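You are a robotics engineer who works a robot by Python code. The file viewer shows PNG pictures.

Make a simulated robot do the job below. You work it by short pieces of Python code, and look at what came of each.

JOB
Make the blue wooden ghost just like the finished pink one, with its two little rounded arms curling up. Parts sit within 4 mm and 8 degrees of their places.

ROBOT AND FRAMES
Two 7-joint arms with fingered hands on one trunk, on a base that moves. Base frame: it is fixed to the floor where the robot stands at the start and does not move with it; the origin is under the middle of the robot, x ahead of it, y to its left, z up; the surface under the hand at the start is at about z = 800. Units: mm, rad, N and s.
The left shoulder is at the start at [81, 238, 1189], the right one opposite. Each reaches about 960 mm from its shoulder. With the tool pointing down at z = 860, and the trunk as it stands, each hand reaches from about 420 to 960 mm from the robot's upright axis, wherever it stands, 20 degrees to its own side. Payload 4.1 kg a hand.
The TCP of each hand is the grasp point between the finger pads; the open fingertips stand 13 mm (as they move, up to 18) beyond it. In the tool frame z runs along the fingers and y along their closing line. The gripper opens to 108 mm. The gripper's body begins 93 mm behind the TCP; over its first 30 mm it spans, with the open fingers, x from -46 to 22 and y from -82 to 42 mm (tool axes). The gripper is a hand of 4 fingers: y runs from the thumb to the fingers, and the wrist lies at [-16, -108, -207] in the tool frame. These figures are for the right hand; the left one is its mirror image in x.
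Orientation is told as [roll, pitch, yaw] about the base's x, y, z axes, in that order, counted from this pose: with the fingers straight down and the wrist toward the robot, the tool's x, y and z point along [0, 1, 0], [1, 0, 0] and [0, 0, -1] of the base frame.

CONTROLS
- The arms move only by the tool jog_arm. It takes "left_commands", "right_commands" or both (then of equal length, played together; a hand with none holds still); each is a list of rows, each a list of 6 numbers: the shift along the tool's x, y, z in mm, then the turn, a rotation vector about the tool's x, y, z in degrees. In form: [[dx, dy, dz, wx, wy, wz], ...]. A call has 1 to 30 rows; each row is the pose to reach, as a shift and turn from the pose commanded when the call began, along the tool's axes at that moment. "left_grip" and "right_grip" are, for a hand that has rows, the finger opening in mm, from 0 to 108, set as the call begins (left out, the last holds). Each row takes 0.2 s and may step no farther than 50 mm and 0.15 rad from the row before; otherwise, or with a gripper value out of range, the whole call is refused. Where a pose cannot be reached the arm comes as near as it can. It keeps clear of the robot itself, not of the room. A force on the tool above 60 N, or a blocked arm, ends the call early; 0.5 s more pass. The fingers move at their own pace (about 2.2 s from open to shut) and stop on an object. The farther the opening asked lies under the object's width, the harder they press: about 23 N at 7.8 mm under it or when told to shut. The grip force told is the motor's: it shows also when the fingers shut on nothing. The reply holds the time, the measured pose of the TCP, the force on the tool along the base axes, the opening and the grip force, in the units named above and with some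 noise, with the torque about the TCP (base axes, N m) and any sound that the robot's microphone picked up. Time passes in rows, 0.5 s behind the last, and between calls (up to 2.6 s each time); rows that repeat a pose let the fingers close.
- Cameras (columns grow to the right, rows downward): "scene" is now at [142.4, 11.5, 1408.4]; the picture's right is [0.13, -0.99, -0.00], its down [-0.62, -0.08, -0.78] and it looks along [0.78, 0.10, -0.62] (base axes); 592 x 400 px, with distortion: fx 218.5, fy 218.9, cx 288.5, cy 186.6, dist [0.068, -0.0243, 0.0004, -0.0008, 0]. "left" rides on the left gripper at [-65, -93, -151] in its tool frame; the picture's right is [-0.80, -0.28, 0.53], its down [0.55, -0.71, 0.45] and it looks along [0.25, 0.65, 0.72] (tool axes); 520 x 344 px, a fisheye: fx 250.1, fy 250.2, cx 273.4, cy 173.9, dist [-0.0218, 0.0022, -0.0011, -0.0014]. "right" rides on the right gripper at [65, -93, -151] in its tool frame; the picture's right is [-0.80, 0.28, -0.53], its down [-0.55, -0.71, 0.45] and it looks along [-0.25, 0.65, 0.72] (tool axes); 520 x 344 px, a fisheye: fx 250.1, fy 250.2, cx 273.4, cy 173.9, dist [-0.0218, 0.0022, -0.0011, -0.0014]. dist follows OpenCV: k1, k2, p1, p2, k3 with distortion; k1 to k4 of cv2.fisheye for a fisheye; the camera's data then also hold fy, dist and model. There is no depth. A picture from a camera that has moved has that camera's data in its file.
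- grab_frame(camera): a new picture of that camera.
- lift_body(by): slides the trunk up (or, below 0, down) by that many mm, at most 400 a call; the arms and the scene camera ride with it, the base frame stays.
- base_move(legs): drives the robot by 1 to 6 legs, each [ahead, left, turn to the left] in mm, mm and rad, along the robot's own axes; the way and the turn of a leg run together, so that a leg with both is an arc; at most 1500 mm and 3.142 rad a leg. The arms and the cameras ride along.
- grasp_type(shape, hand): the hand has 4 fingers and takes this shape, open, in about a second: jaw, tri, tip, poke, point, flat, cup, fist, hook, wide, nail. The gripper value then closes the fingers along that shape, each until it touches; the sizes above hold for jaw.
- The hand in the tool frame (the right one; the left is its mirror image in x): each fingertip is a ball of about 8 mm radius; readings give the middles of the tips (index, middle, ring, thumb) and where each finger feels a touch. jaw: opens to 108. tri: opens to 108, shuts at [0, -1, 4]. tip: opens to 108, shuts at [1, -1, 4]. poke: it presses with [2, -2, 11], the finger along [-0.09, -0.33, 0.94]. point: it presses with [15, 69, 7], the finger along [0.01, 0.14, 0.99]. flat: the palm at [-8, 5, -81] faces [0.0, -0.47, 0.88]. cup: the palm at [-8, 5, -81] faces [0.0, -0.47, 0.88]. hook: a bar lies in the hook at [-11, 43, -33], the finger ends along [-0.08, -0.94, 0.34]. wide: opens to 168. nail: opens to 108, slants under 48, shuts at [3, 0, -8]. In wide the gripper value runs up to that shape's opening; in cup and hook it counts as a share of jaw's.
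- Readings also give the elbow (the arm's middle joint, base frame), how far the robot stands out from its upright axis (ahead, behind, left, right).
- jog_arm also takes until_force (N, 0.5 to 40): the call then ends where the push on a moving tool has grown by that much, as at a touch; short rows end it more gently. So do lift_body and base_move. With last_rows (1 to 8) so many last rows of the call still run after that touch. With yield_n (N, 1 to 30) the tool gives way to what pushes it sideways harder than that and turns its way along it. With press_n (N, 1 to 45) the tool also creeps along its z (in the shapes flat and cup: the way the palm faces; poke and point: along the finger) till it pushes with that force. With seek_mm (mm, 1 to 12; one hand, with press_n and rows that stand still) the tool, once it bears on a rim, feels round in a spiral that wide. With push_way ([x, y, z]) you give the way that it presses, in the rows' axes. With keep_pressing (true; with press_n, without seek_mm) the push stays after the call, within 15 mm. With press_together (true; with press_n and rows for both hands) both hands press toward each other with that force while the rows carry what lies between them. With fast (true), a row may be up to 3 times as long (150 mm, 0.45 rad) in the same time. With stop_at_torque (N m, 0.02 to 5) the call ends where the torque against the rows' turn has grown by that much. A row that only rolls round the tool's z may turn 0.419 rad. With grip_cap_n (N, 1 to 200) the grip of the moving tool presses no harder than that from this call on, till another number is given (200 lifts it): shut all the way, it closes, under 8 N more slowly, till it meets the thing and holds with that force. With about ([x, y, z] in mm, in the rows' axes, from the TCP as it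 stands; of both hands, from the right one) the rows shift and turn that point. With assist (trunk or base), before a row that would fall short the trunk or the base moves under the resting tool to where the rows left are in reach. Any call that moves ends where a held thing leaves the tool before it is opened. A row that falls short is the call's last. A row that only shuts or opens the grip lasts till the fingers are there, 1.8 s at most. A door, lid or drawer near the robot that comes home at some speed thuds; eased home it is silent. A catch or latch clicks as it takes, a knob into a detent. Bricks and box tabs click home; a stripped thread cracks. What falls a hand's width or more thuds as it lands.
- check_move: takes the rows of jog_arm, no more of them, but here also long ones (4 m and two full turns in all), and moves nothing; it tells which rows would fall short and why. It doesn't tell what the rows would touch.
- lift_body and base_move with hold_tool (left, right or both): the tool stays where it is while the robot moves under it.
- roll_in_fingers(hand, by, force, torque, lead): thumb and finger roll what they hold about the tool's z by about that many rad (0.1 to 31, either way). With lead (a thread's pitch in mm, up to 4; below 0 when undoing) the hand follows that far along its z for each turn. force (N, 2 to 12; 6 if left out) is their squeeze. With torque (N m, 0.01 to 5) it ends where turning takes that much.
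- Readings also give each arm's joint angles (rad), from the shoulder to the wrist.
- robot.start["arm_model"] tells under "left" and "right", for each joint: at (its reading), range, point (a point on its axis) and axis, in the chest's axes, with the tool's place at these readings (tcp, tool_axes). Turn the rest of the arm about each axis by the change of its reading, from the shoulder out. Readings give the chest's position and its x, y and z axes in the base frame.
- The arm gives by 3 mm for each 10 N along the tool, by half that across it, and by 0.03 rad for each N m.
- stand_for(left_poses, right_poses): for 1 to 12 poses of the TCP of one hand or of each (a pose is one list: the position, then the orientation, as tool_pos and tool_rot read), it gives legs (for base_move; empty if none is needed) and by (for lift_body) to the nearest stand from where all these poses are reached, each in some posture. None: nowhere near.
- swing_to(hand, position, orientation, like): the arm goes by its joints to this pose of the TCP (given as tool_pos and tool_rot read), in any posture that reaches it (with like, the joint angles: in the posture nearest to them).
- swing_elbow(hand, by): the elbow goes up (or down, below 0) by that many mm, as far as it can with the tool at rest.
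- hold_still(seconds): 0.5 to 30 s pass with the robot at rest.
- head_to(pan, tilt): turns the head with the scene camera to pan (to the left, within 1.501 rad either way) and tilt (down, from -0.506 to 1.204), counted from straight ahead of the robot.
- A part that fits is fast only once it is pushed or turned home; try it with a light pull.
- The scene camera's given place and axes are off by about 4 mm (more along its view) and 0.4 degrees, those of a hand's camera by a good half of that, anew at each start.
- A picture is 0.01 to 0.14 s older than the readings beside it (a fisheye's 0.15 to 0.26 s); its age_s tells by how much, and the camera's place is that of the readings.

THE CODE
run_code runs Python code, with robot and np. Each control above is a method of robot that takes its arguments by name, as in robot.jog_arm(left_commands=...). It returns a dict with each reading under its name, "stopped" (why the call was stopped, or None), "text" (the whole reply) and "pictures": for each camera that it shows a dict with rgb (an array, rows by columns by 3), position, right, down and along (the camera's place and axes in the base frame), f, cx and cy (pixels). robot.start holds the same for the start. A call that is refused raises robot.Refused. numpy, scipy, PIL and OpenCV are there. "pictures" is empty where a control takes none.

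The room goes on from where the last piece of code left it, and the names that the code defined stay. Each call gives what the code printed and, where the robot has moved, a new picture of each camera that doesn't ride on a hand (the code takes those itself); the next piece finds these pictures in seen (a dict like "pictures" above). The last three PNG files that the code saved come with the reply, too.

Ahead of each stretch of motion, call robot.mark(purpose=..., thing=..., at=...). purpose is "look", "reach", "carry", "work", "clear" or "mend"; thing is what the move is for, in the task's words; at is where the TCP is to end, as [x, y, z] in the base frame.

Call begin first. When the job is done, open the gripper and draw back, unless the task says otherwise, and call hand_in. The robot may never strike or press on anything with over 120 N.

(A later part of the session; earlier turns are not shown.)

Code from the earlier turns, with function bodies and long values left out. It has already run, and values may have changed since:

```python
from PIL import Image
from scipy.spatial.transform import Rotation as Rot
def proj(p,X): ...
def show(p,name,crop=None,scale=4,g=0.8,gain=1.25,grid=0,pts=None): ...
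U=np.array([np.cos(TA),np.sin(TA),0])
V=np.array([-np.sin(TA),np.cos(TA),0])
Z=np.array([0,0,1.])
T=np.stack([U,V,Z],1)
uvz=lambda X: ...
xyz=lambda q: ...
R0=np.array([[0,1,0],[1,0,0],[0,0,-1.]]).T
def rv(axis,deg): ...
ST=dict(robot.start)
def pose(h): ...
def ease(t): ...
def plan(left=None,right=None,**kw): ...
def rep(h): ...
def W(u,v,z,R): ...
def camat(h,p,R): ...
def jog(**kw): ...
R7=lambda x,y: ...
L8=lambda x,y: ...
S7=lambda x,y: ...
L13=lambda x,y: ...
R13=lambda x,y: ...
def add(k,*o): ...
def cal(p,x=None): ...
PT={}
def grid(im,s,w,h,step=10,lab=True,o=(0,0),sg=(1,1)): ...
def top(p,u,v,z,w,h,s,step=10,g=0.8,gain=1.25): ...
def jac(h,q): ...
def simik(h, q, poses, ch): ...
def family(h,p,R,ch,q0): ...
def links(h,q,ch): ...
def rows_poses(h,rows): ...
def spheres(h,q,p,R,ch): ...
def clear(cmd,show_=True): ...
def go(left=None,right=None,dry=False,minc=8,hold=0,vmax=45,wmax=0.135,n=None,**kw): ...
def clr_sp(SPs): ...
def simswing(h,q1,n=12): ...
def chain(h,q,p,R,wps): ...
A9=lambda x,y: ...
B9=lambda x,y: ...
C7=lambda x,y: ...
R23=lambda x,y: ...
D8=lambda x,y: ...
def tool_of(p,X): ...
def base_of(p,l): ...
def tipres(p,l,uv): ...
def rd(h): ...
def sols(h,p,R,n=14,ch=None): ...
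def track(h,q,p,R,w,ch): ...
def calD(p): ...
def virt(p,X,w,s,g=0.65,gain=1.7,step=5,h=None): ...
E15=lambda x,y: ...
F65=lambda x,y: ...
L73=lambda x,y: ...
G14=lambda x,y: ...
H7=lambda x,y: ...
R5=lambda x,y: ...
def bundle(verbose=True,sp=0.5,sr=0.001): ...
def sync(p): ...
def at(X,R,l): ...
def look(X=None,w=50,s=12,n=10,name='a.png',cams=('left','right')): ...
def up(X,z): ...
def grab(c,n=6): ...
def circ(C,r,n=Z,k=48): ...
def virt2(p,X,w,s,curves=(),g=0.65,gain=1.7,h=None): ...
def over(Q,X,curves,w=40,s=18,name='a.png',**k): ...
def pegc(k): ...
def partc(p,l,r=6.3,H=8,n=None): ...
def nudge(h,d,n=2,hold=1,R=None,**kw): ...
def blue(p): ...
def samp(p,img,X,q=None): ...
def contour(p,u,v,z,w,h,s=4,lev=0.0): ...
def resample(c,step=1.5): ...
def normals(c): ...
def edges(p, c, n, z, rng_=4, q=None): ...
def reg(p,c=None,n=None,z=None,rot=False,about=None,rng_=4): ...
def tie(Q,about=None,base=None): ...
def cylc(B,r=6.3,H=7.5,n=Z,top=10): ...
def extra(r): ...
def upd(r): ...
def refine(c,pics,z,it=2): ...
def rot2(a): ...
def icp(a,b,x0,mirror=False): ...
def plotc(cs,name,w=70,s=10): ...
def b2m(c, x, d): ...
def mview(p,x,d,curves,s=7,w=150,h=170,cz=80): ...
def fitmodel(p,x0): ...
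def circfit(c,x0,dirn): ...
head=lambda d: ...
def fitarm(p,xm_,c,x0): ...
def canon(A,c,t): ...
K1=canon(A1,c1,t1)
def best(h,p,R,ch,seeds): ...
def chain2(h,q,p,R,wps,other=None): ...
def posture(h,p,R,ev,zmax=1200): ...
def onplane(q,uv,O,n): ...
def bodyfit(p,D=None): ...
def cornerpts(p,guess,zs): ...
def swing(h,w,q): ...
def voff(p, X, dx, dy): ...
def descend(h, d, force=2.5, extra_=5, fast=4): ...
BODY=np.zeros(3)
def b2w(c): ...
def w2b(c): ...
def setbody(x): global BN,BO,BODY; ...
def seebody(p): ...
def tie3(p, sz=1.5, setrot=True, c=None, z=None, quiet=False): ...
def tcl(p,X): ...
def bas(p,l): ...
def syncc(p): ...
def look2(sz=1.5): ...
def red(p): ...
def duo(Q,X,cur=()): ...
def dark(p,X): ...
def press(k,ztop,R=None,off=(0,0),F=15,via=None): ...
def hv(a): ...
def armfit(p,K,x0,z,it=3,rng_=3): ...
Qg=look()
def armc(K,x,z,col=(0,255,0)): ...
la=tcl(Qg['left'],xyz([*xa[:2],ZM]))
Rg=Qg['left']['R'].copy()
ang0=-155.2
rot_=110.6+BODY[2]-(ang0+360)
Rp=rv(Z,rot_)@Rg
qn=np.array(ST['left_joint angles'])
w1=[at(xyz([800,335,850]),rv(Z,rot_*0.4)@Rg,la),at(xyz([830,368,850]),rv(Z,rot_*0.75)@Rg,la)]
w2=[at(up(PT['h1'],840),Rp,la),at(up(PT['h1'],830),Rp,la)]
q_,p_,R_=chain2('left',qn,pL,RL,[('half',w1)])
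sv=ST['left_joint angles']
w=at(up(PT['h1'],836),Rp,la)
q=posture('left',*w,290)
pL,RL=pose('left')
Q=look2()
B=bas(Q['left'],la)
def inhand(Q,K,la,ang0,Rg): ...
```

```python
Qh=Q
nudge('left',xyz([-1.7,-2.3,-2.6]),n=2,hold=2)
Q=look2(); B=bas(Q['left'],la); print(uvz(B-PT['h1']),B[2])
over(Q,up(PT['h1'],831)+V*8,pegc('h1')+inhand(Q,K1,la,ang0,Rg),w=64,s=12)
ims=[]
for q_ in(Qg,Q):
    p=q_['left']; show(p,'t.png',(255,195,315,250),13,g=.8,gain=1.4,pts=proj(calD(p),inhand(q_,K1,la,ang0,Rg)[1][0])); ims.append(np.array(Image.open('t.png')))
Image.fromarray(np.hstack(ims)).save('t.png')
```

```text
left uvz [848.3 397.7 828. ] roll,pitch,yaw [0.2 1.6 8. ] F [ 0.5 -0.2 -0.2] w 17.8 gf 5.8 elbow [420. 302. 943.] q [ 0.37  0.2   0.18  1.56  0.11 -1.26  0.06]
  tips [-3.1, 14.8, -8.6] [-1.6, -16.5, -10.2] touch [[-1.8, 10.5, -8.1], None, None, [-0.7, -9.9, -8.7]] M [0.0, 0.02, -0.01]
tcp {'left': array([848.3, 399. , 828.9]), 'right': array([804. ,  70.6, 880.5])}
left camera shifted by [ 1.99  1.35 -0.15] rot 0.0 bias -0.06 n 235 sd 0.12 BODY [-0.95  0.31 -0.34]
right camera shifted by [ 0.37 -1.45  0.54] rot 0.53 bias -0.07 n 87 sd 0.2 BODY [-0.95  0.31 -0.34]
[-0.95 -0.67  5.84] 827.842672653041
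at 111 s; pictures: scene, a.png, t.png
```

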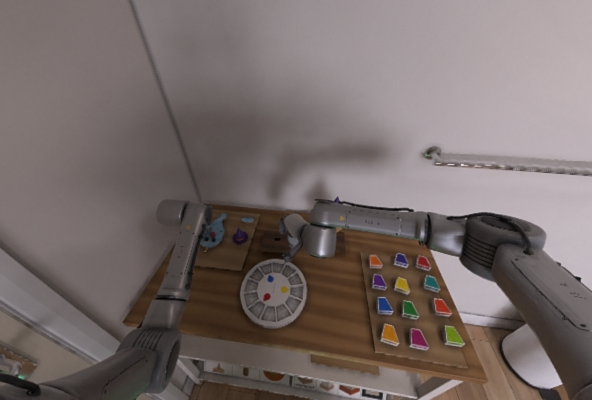

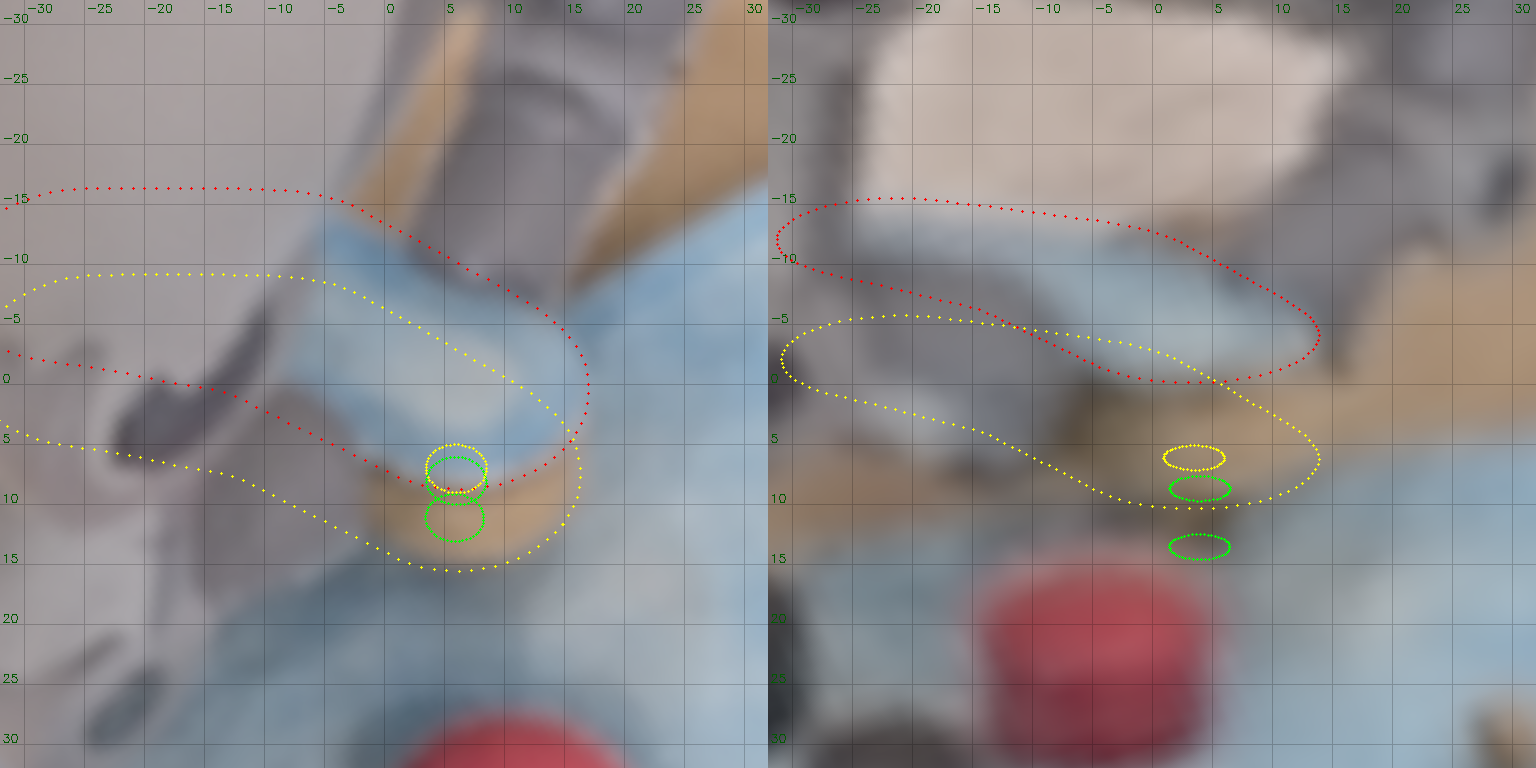

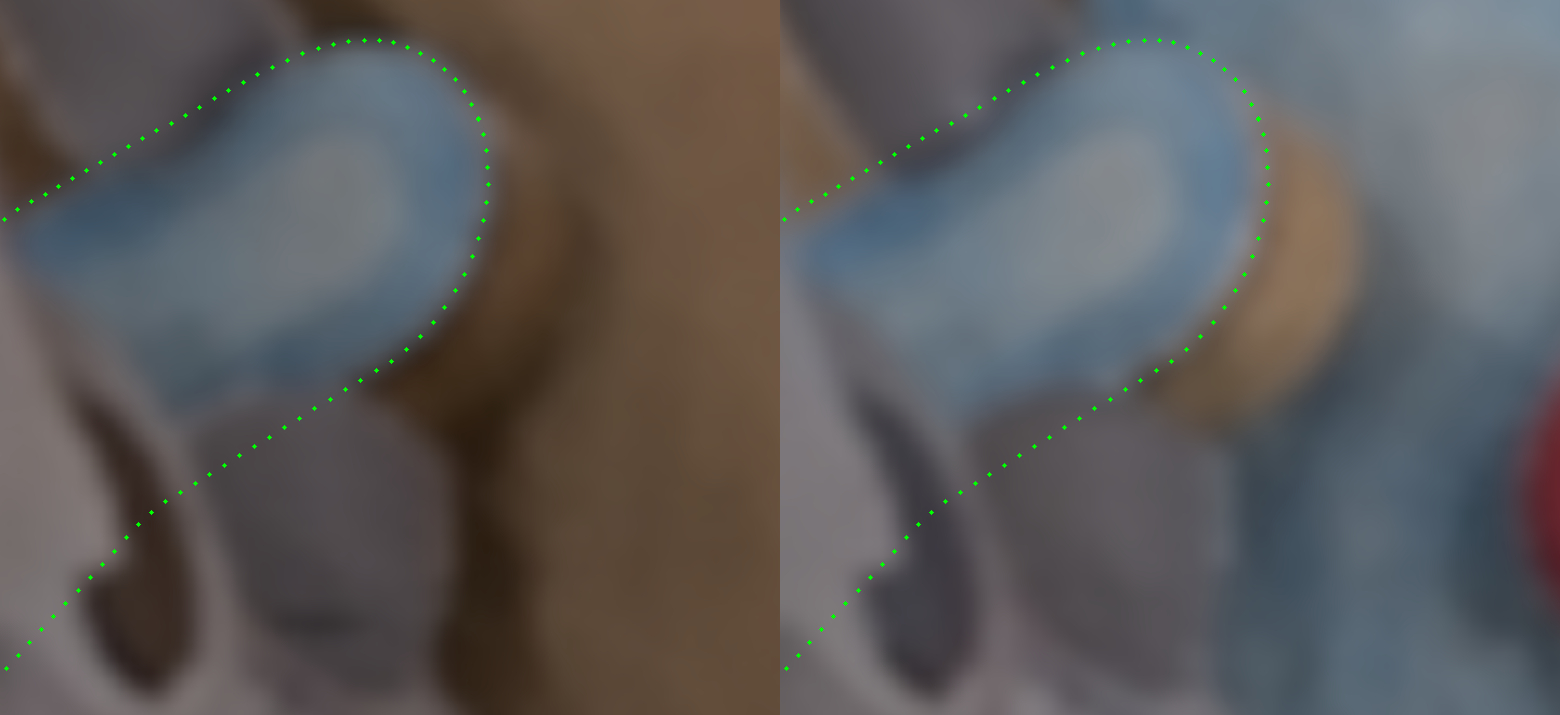

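```python
la=np.array([-10.45,-0.8,0.4]); ang0=-153.6
Rg=Rg@rv([0,1,0],-3)@np.eye(3)   # tool pose in which the drooped arm would lie level
print(np.degrees(Rot.from_matrix(T.T@Rg@R0.T).as_euler('xyz')))
if np.degrees(Rot.from_matrix(T.T@Rg@R0.T).as_euler('xyz'))[0]<0: Rg=Rg@rv([0,1,0],6)
rot_=110.6+BODY[2]-(ang0+360); Rp=rv(Z,rot_)@Rg
B=bas(Q['left'],la); tgt=B+0.85*(up(PT['h1'],B[2])-B); tgt[2]=826.2; print(uvz(B-PT['h1']))
w=at(tgt,Rp,la); nudge('left',w[0]-Q['left']['tcpc'],R=Rp,n=2,hold=2)
Q=look2(); B=bas(Q['left'],la); print(uvz(B-PT['h1']),B[2])
over(Q,up(PT['h1'],831)+V*8,pegc('h1')+inhand(Q,K1,la,ang0,Rg),w=64,s=12)
```

```text
[ -2.49  -1.34 102.87]
[-0.9  -1.15  6.29]
left uvz [850.2 399.5 827.7] roll,pitch,yaw [3.3 1.2 6.5] F [ 0.3  0.2 -0.4] w 17.8 gf 6.2 elbow [419. 306. 945.] q [ 0.37  0.21  0.15  1.54  0.08 -1.26  0.04]
  tips [-3.1, 14.8, -8.6] [-1.6, -16.5, -10.2] touch [[-2.3, 9.6, -7.7], None, None, [-0.6, -9.4, -8.9]] M [-0.01, 0.0, 0.02]
tcp {'left': array([850. , 400.4, 828.9]), 'right': array([803.9,  70.7, 880.6])}
left camera shifted by [ 2.29  1.43 -0.98] rot -0.0 bias -0.06 n 237 sd 0.12 BODY [-0.99  0.37 -0.49]
right camera shifted by [ 0.73 -1.36  0.28] rot 0.82 bias -0.05 n 85 sd 0.18 BODY [-0.99  0.37 -0.49]
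[0.77 0.4  4.84] 826.8404785418734
at 112 s; pictures: scene, a.png
```

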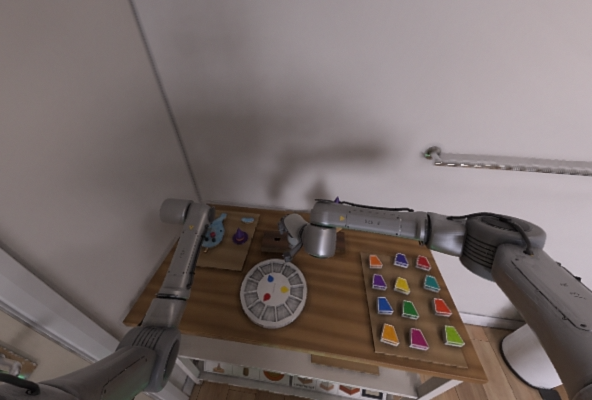

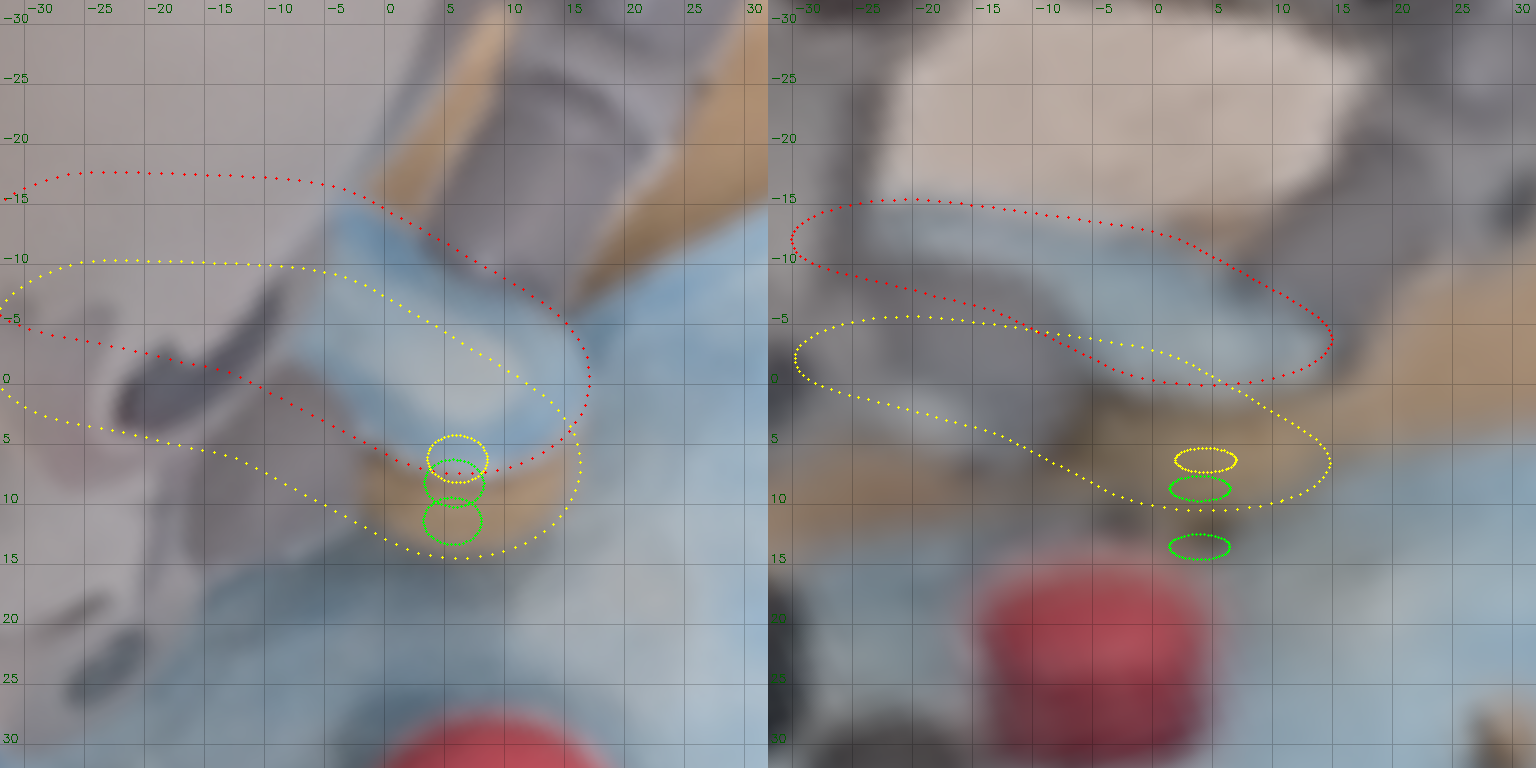

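```python
Qh=Q
p_,R_=pose('left')
rows=[list(map(float,np.r_[R_.T@xyz([-0.75,-0.35,-z]),0,0,0])) for z in(0.5,1.0,2.0,3.2,4.4,4.4)]
r=upd(robot.jog_arm(left_commands=rows,until_force=2.5)); print(r['stopped']); rd('left')
Q=look2(); B=bas(Q['left'],la); print(uvz(B-PT['h1']),B[2])
over(Q,up(PT['h1'],828)+V*8,pegc('h1')+inhand(Q,K1,la,ang0,Rg),w=64,s=12)
def pair(qs,K,la,ang0,Rg,crop=(255,195,315,250),s=13):
    ims=[]
    for q_ in qs:
        p=q_['left']; show(p,'t.png',crop,s,g=.8,gain=1.4,pts=proj(calD(p),inhand(q_,K,la,ang0,Rg)[1][0])); ims.append(np.array(Image.open('t.png')))
    Image.fromarray(np.hstack(ims)).save('t.png')
pair((Qh,Q),K1,la,ang0,Rg)
```

```text
None
left uvz [848.9 398.7 824.1] roll,pitch,yaw [3.3 1.2 6.5] F [-0.5 -0.2  1. ] w 17.5 gf 5.9 elbow [417. 302. 943.] q [ 0.37  0.21  0.15  1.54  0.08 -1.25  0.04]
  tips [-3.1, 14.8, -8.6] [-1.6, -16.5, -10.2] touch [[-2.2, 10.0, -8.2], None, None, [-1.7, -9.5, -8.2]] M [0.02, 0.02, 0.01]
tcp {'left': array([848.5, 400.7, 824.1]), 'right': array([804.1,  70.6, 880.5])}
left camera shifted by [2.81 0.57 0.73] rot -0.0 bias -0.06 n 234 sd 0.13 BODY [-0.95  0.32 -0.35]
right camera shifted by [ 0.28 -1.32  0.53] rot 0.6 bias -0.07 n 86 sd 0.2 BODY [-0.95  0.32 -0.35]
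[-0.22 -0.14  1.81] 823.808592419726
at 113 s; pictures: scene, a.png, t.png
```

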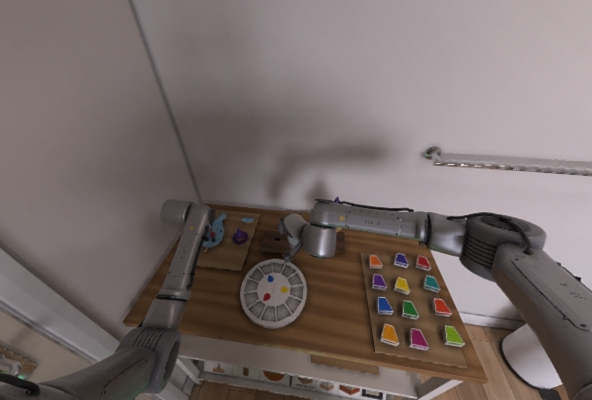

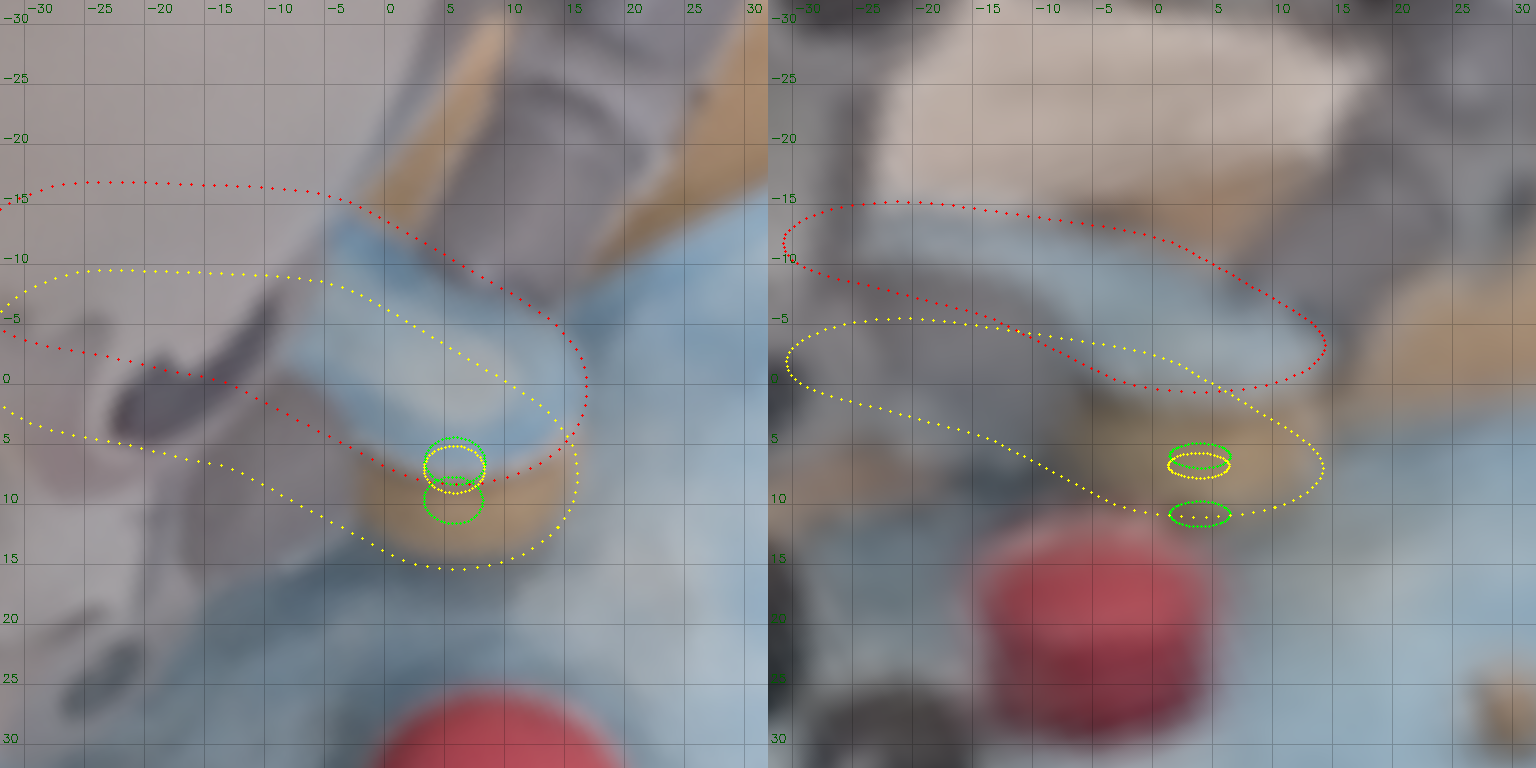

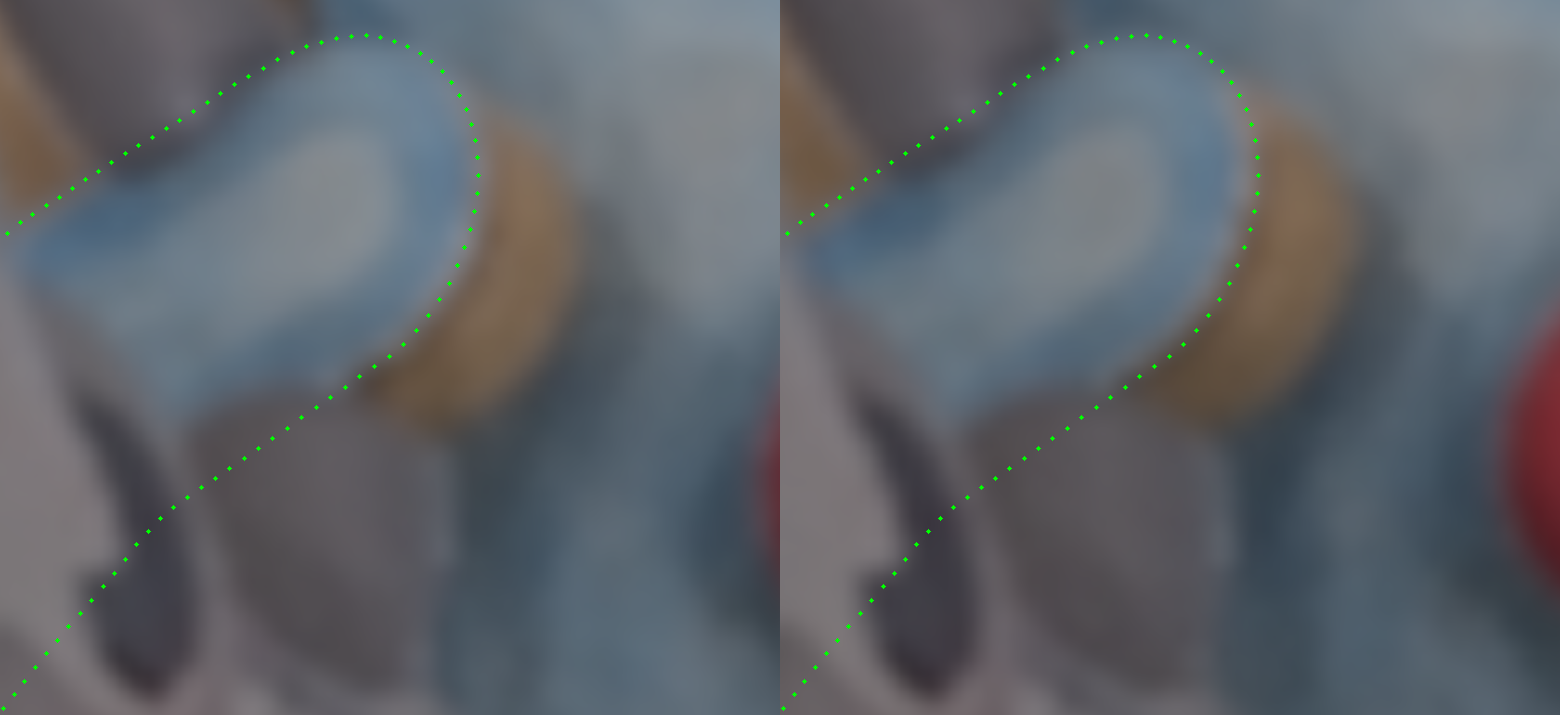

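```python
Qh2=Q
p_,R_=pose('left')
rows=[list(map(float,np.r_[R_.T@xyz([0,0,-z]),0,0,0])) for z in(1.1,2.2,2.2)]
r=upd(robot.jog_arm(left_commands=rows,until_force=2.5)); print(r['stopped']); rd('left')
Q=look2(); B=bas(Q['left'],la); print(uvz(B-PT['h1']),B[2])
over(Q,up(PT['h1'],828)+V*8,pegc('h1')+inhand(Q,K1,la,ang0,Rg),w=64,s=12)
pair((Qh2,Q),K1,la,ang0,Rg)
```

```text
None
left uvz [850.6 398.1 822. ] roll,pitch,yaw [3.3 1.2 6.5] F [-0.4  1.  -0.1] w 17.5 gf 5.8 elbow [417. 302. 943.] q [ 0.37  0.21  0.15  1.53  0.08 -1.25  0.04]
  tips [-3.1, 14.8, -8.6] [-1.6, -16.5, -10.2] touch [[-2.3, 9.5, -8.1], None, None, [-0.8, -10.1, -8.0]] M [0.01, -0.02, 0.02]
tcp {'left': array([850.4, 399.1, 822.7]), 'right': array([804. ,  70.6, 880.6])}
left camera shifted by [ 0.95  1.68 -0.32] rot -0.0 bias -0.06 n 230 sd 0.13 BODY [-1.    0.4  -0.55]
right camera shifted by [ 0.3  -1.1   0.39] rot 0.74 bias -0.06 n 85 sd 0.2 BODY [-1.    0.4  -0.55]
[-0.26 -0.59 -0.67] 821.3266166358475
at 114 s; pictures: scene, a.png, t.png
```

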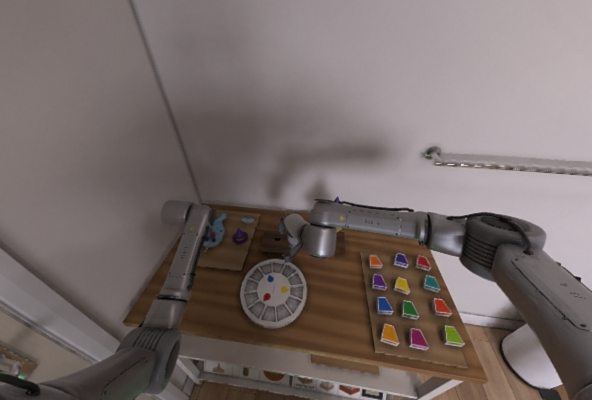

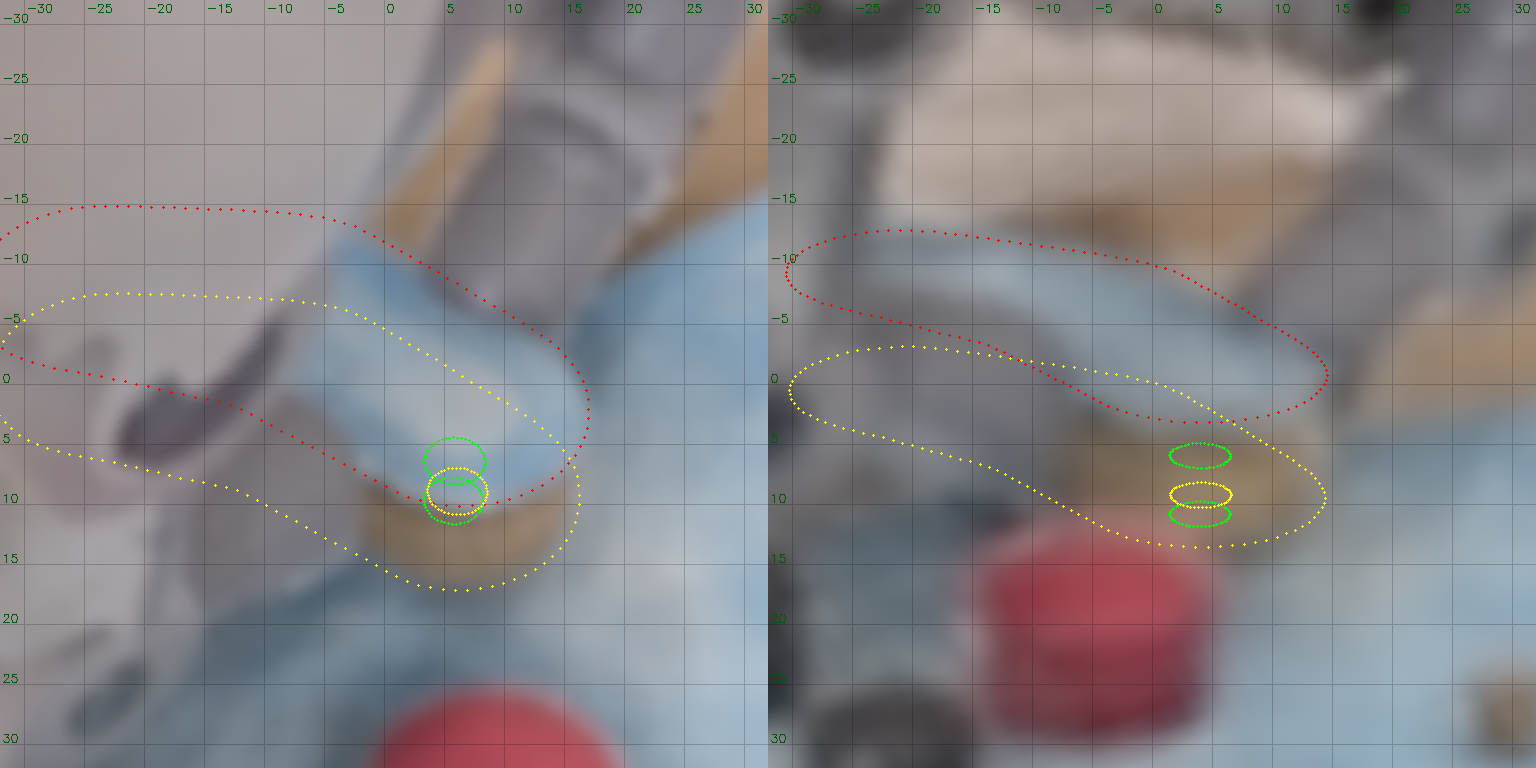

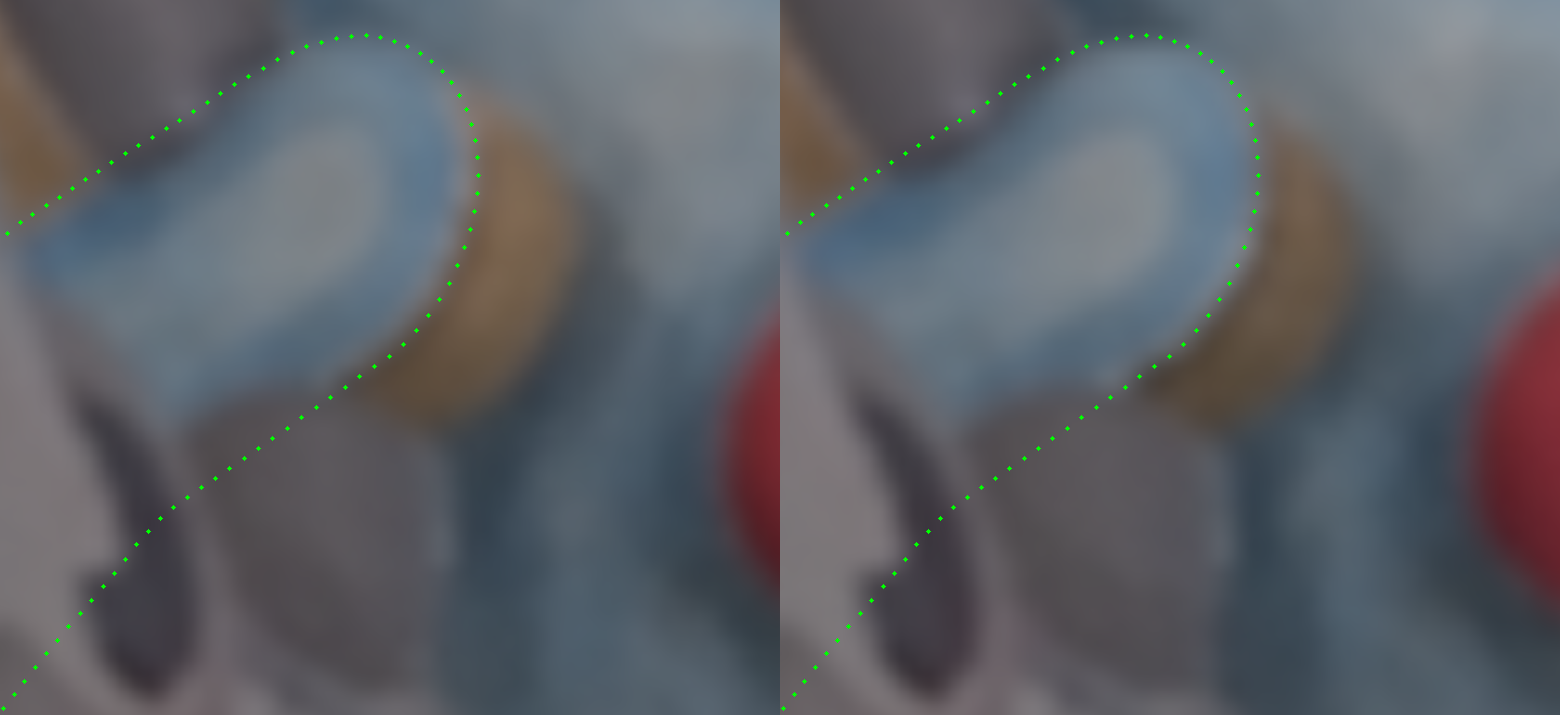

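```python
import inspect
Q=look2()
show(Q['left'],'a.png',None,2)
show(Q['right'],'b.png',None,2)
rd('left')
h1=uvz(PT['h1'])
over(Q,up(PT['h1'],826)+V*10-U*0,[armc(K1,[h1[0],h1[1],110.6+BODY[2]],832.3)],w=70,s=10,name='c.png')
```

```text
tcp {'left': array([850.4, 399.1, 822.7]), 'right': array([804. ,  70.6, 880.6])}
left camera shifted by [ 0.94  1.67 -0.31] rot -0.0 bias -0.06 n 230 sd 0.13 BODY [-1.    0.4  -0.55]
right camera shifted by [ 0.32 -1.04  0.37] rot 0.74 bias -0.06 n 89 sd 0.2 BODY [-1.    0.4  -0.55]
left uvz [851.3 400.8 822.4] roll,pitch,yaw [3.5 1.2 6.5] F [-0.4  1.  -0.1] w 17.5 gf 5.8 elbow [417. 302. 943.] q [ 0.37  0.21  0.15  1.53  0.08 -1.25  0.04]
  tips [-3.1, 14.8, -8.6] [-1.6, -16.5, -10.2] touch [[-2.3, 9.5, -8.1], None, None, [-0.8, -10.1, -8.0]] M [0.01, -0.02, 0.02]
at 114 s; pictures: a.png, b.png, c.png
```

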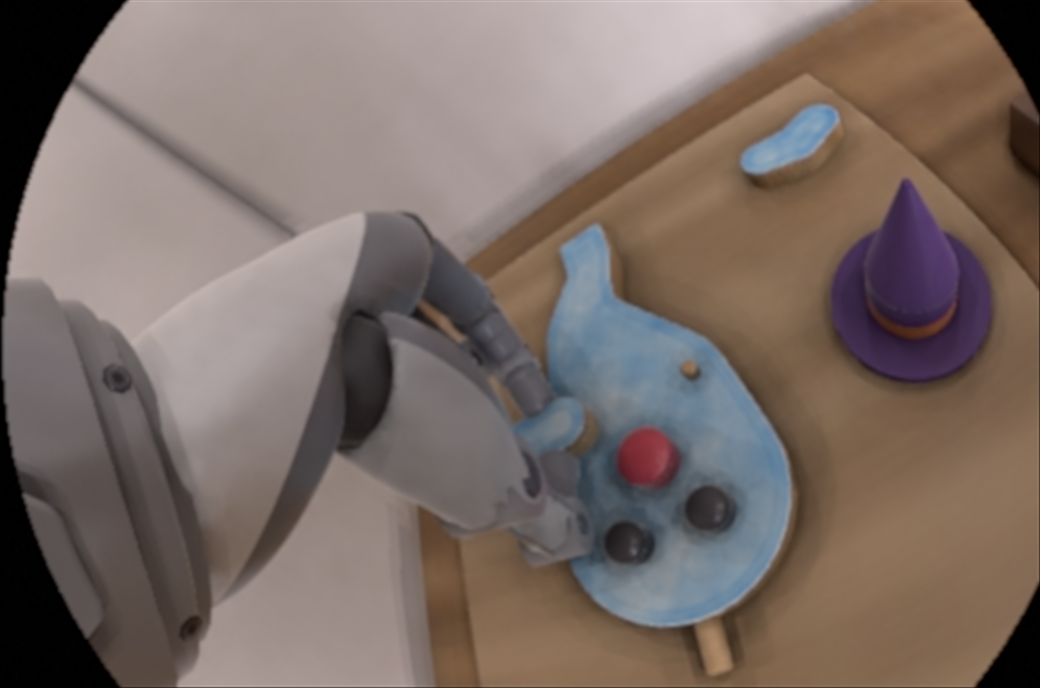

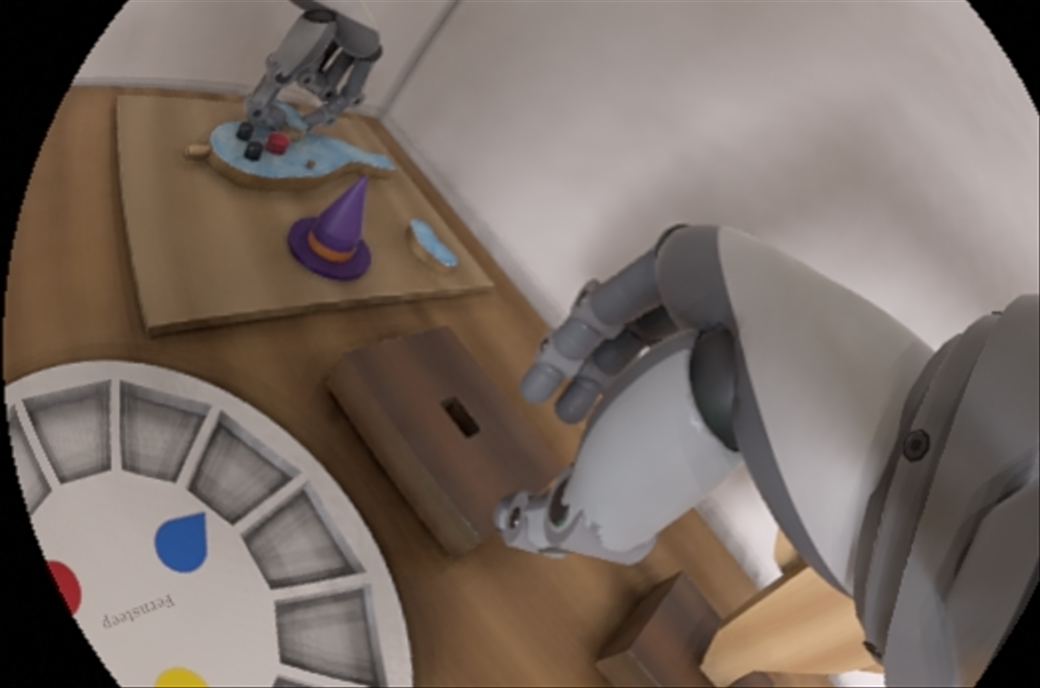

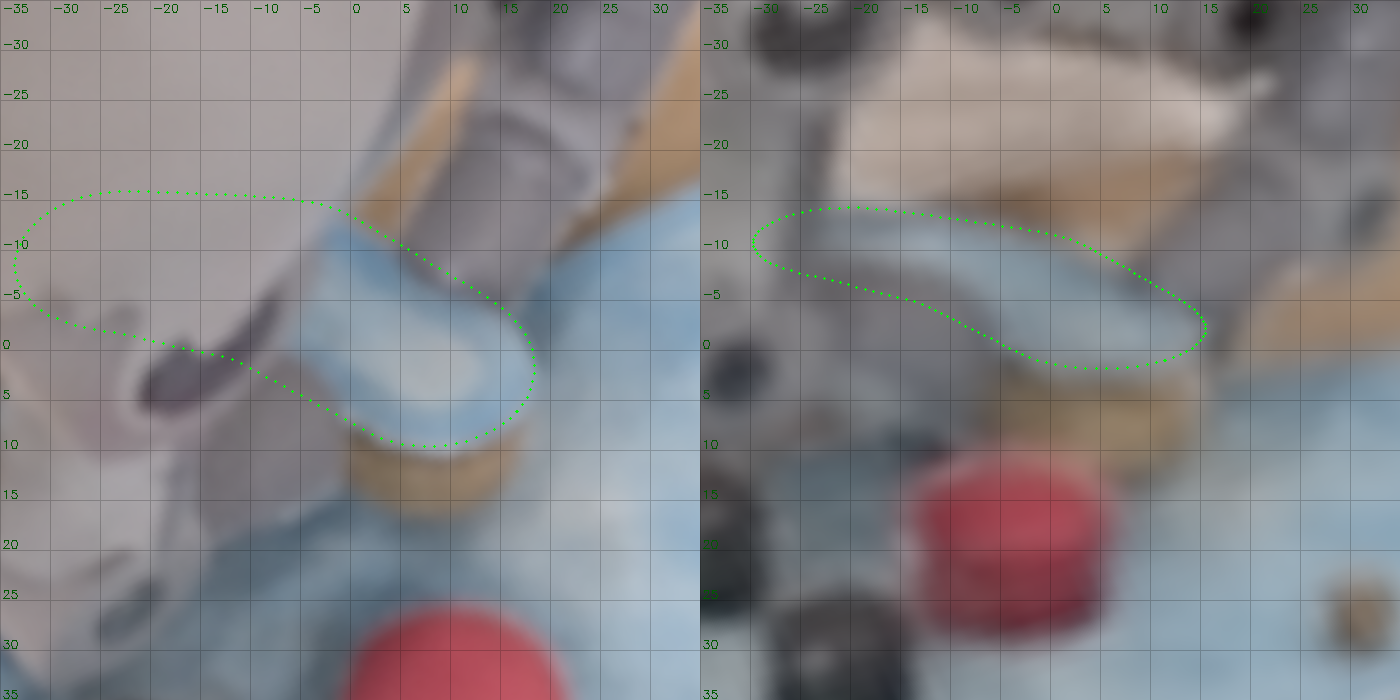

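```python
robot.mark(purpose='carry',thing='first arm',at=xyz([851,400,820.5]).tolist())
p_,R_=pose('left')
rows=[list(map(float,np.r_[R_.T@(-Z*z),0,0,0])) for z in (0.8,1.6,2.2)]
r=upd(robot.jog_arm(left_commands=rows,until_force=2)); print(r['stopped']); rd('left')
Q=look2()
over(Q,up(PT['h1'],826)+V*10-U*0,[armc(K1,[h1[0],h1[1],110.6+BODY[2]],830.3)],w=70,s=10,name='c.png')
```

```text
stopped in row 3 (left hand): the force on the tool changed by as much as was asked; the commanded pose now lies on the row's line, as far along as the tool got
left uvz [850.7 398.5 821.5] roll,pitch,yaw [3.3 1.2 6.5] F [-0.9 -0.1  0.2] w 15.2 gf 6.4 elbow [417. 302. 943.] q [ 0.37  0.21  0.15  1.53  0.08 -1.24  0.04]
  tips [-3.1, 14.8, -8.6] [-1.0, -17.4, -9.2] touch [[-2.5, 9.8, -7.8], None, None, [-1.6, -10.8, -7.3]] M [-0.06, -0.02, 0.0]
tcp {'left': array([850.4, 399.5, 822.2]), 'right': array([803.9,  70.6, 880.5])}
left camera shifted by [ 0.91  1.38 -1.1 ] rot 0.0 bias -0.05 n 229 sd 0.12 BODY [-1.04  0.47 -0.72]
right camera shifted by [-0.06 -1.3   0.37] rot 0.71 bias -0.07 n 88 sd 0.2 BODY [-1.04  0.47 -0.72]
at 115 s; pictures: scene, c.png
```

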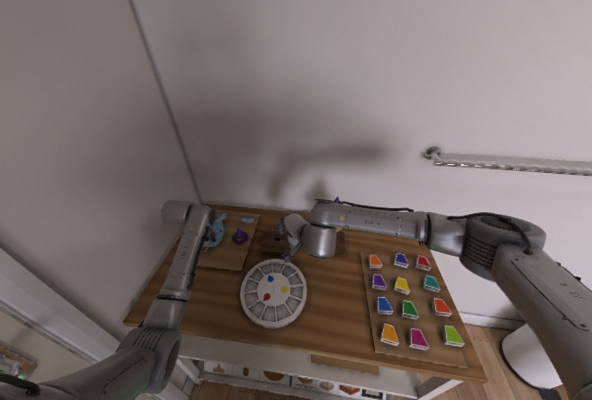

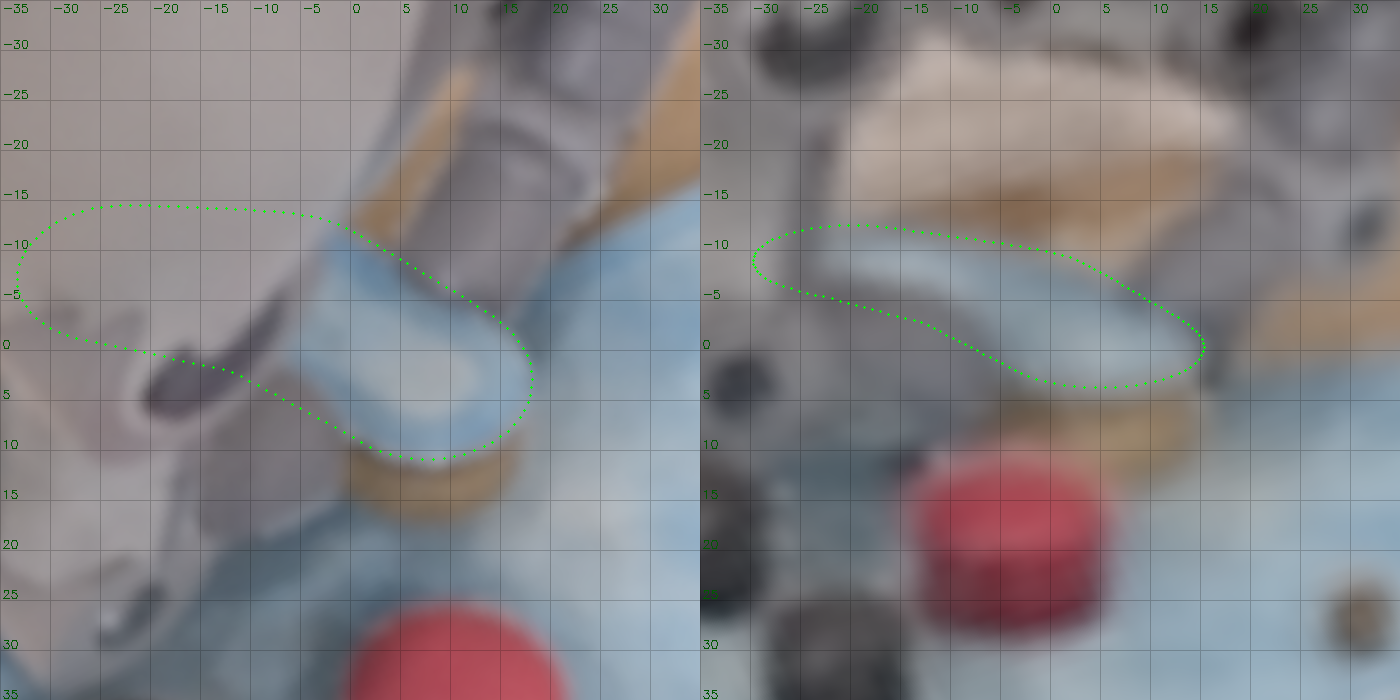

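```python
robot.mark(purpose='clear',thing='first arm',at=xyz([851,400,835]).tolist())
p_,R_=pose('left')
rows=[list(map(float,np.r_[R_.T@(Z*z),0,0,0])) for z in (0.3,0.6,1.0,2.5,7,13)]
r=jog(left_commands=rows+[rows[-1]],left_grip=28); rd('left')
Q=look2()
over(Q,up(PT['h1'],826)+V*10-U*0,[armc(K1,[h1[0],h1[1],110.6+BODY[2]],830.3)],w=70,s=10,name='c.png')
for c in Q: print(armfit(Q[c],K1,[h1[0],h1[1],110],830.3))
```

```text
left uvz [849.1 399.  833.6] roll,pitch,yaw [3.3 1.2 6.5] F [-0.1  0.5 -0.3] w 28.4 gf 0.0 elbow [421. 307. 946.] q [ 0.37  0.21  0.15  1.56  0.08 -1.28  0.04]
  tips [-2.8, 22.2, -7.9] [0.7, -22.1, -8.3] touch None M [-0.02, 0.02, 0.01]
tcp {'left': array([849. , 400.6, 833.6]), 'right': array([804. ,  70.6, 880.5])}
left camera shifted by [1.3  0.92 0.52] rot 0.0 bias -0.1 n 239 sd 0.15 BODY [-1.02  0.43 -0.63]
right camera shifted by [ 0.1  -0.84  0.26] rot 0.61 bias -0.04 n 83 sd 0.2 BODY [-1.02  0.43 -0.63]
(array([855.71, 387.66, 125.81]), 22, 0.1, np.float64(-0.0))
(array([851.99, 390.93, 110.  ]), 0, 0.0, np.float64(0.0))
at 118 s; pictures: scene, c.png
```

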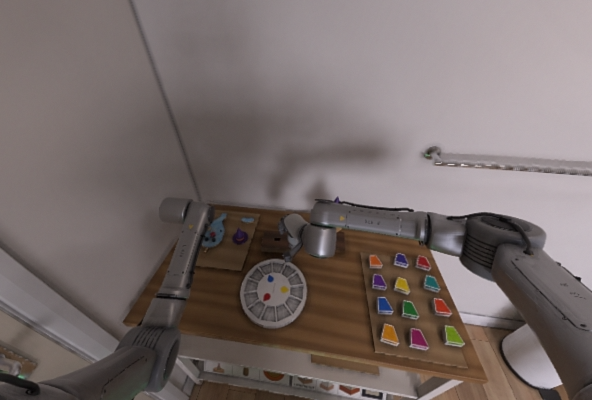

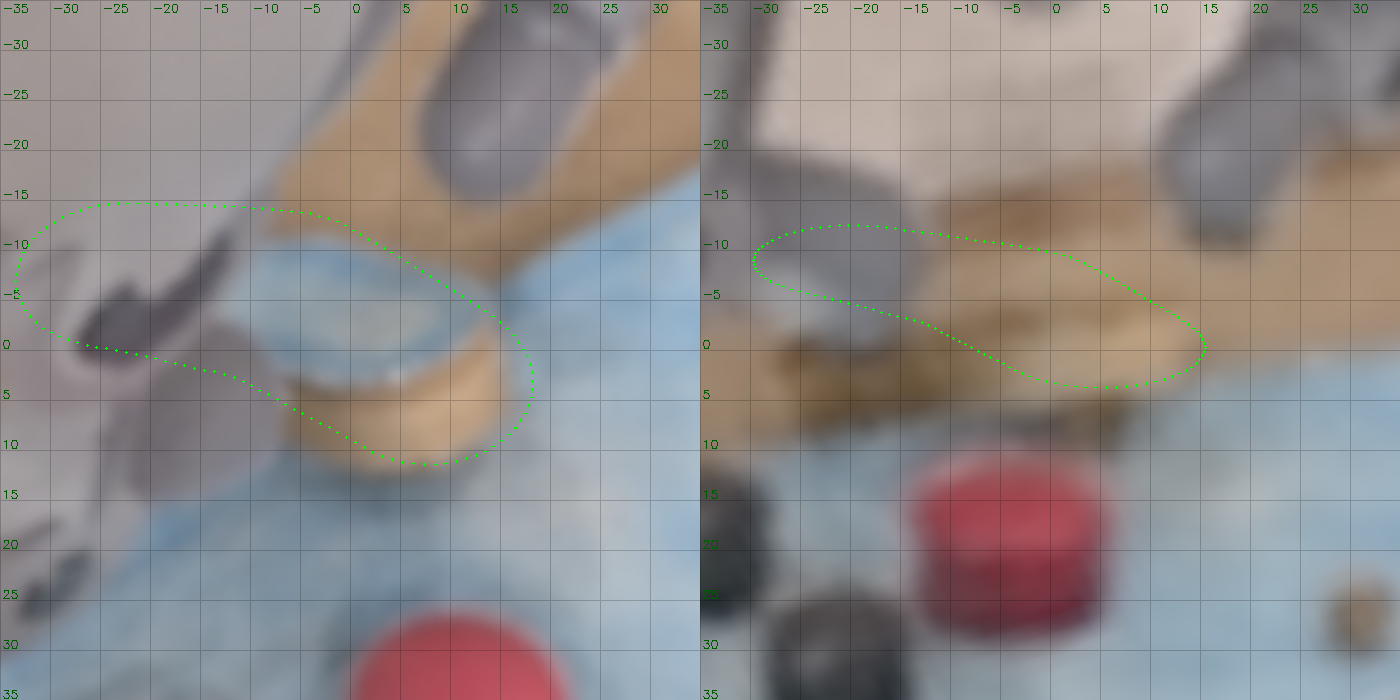

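```python
Q=look2()
show(Q['left'],'a.png',(200,150,360,290),7)
show(Q['right'],'b.png',(90,20,210,110),9)
over(Q,up(PT['h1'],826)+V*10-U*0,pegc('h1'),w=70,s=10,name='c.png')
```

```text
tcp {'left': array([849. , 400.6, 833.6]), 'right': array([804. ,  70.6, 880.5])}
left camera shifted by [1.3  0.92 0.51] rot -0.0 bias -0.11 n 239 sd 0.15 BODY [-1.02  0.43 -0.63]
right camera shifted by [ 0.07 -0.93  0.31] rot 0.58 bias -0.05 n 88 sd 0.2 BODY [-1.02  0.43 -0.63]
at 118 s; pictures: a.png, b.png, c.png
```

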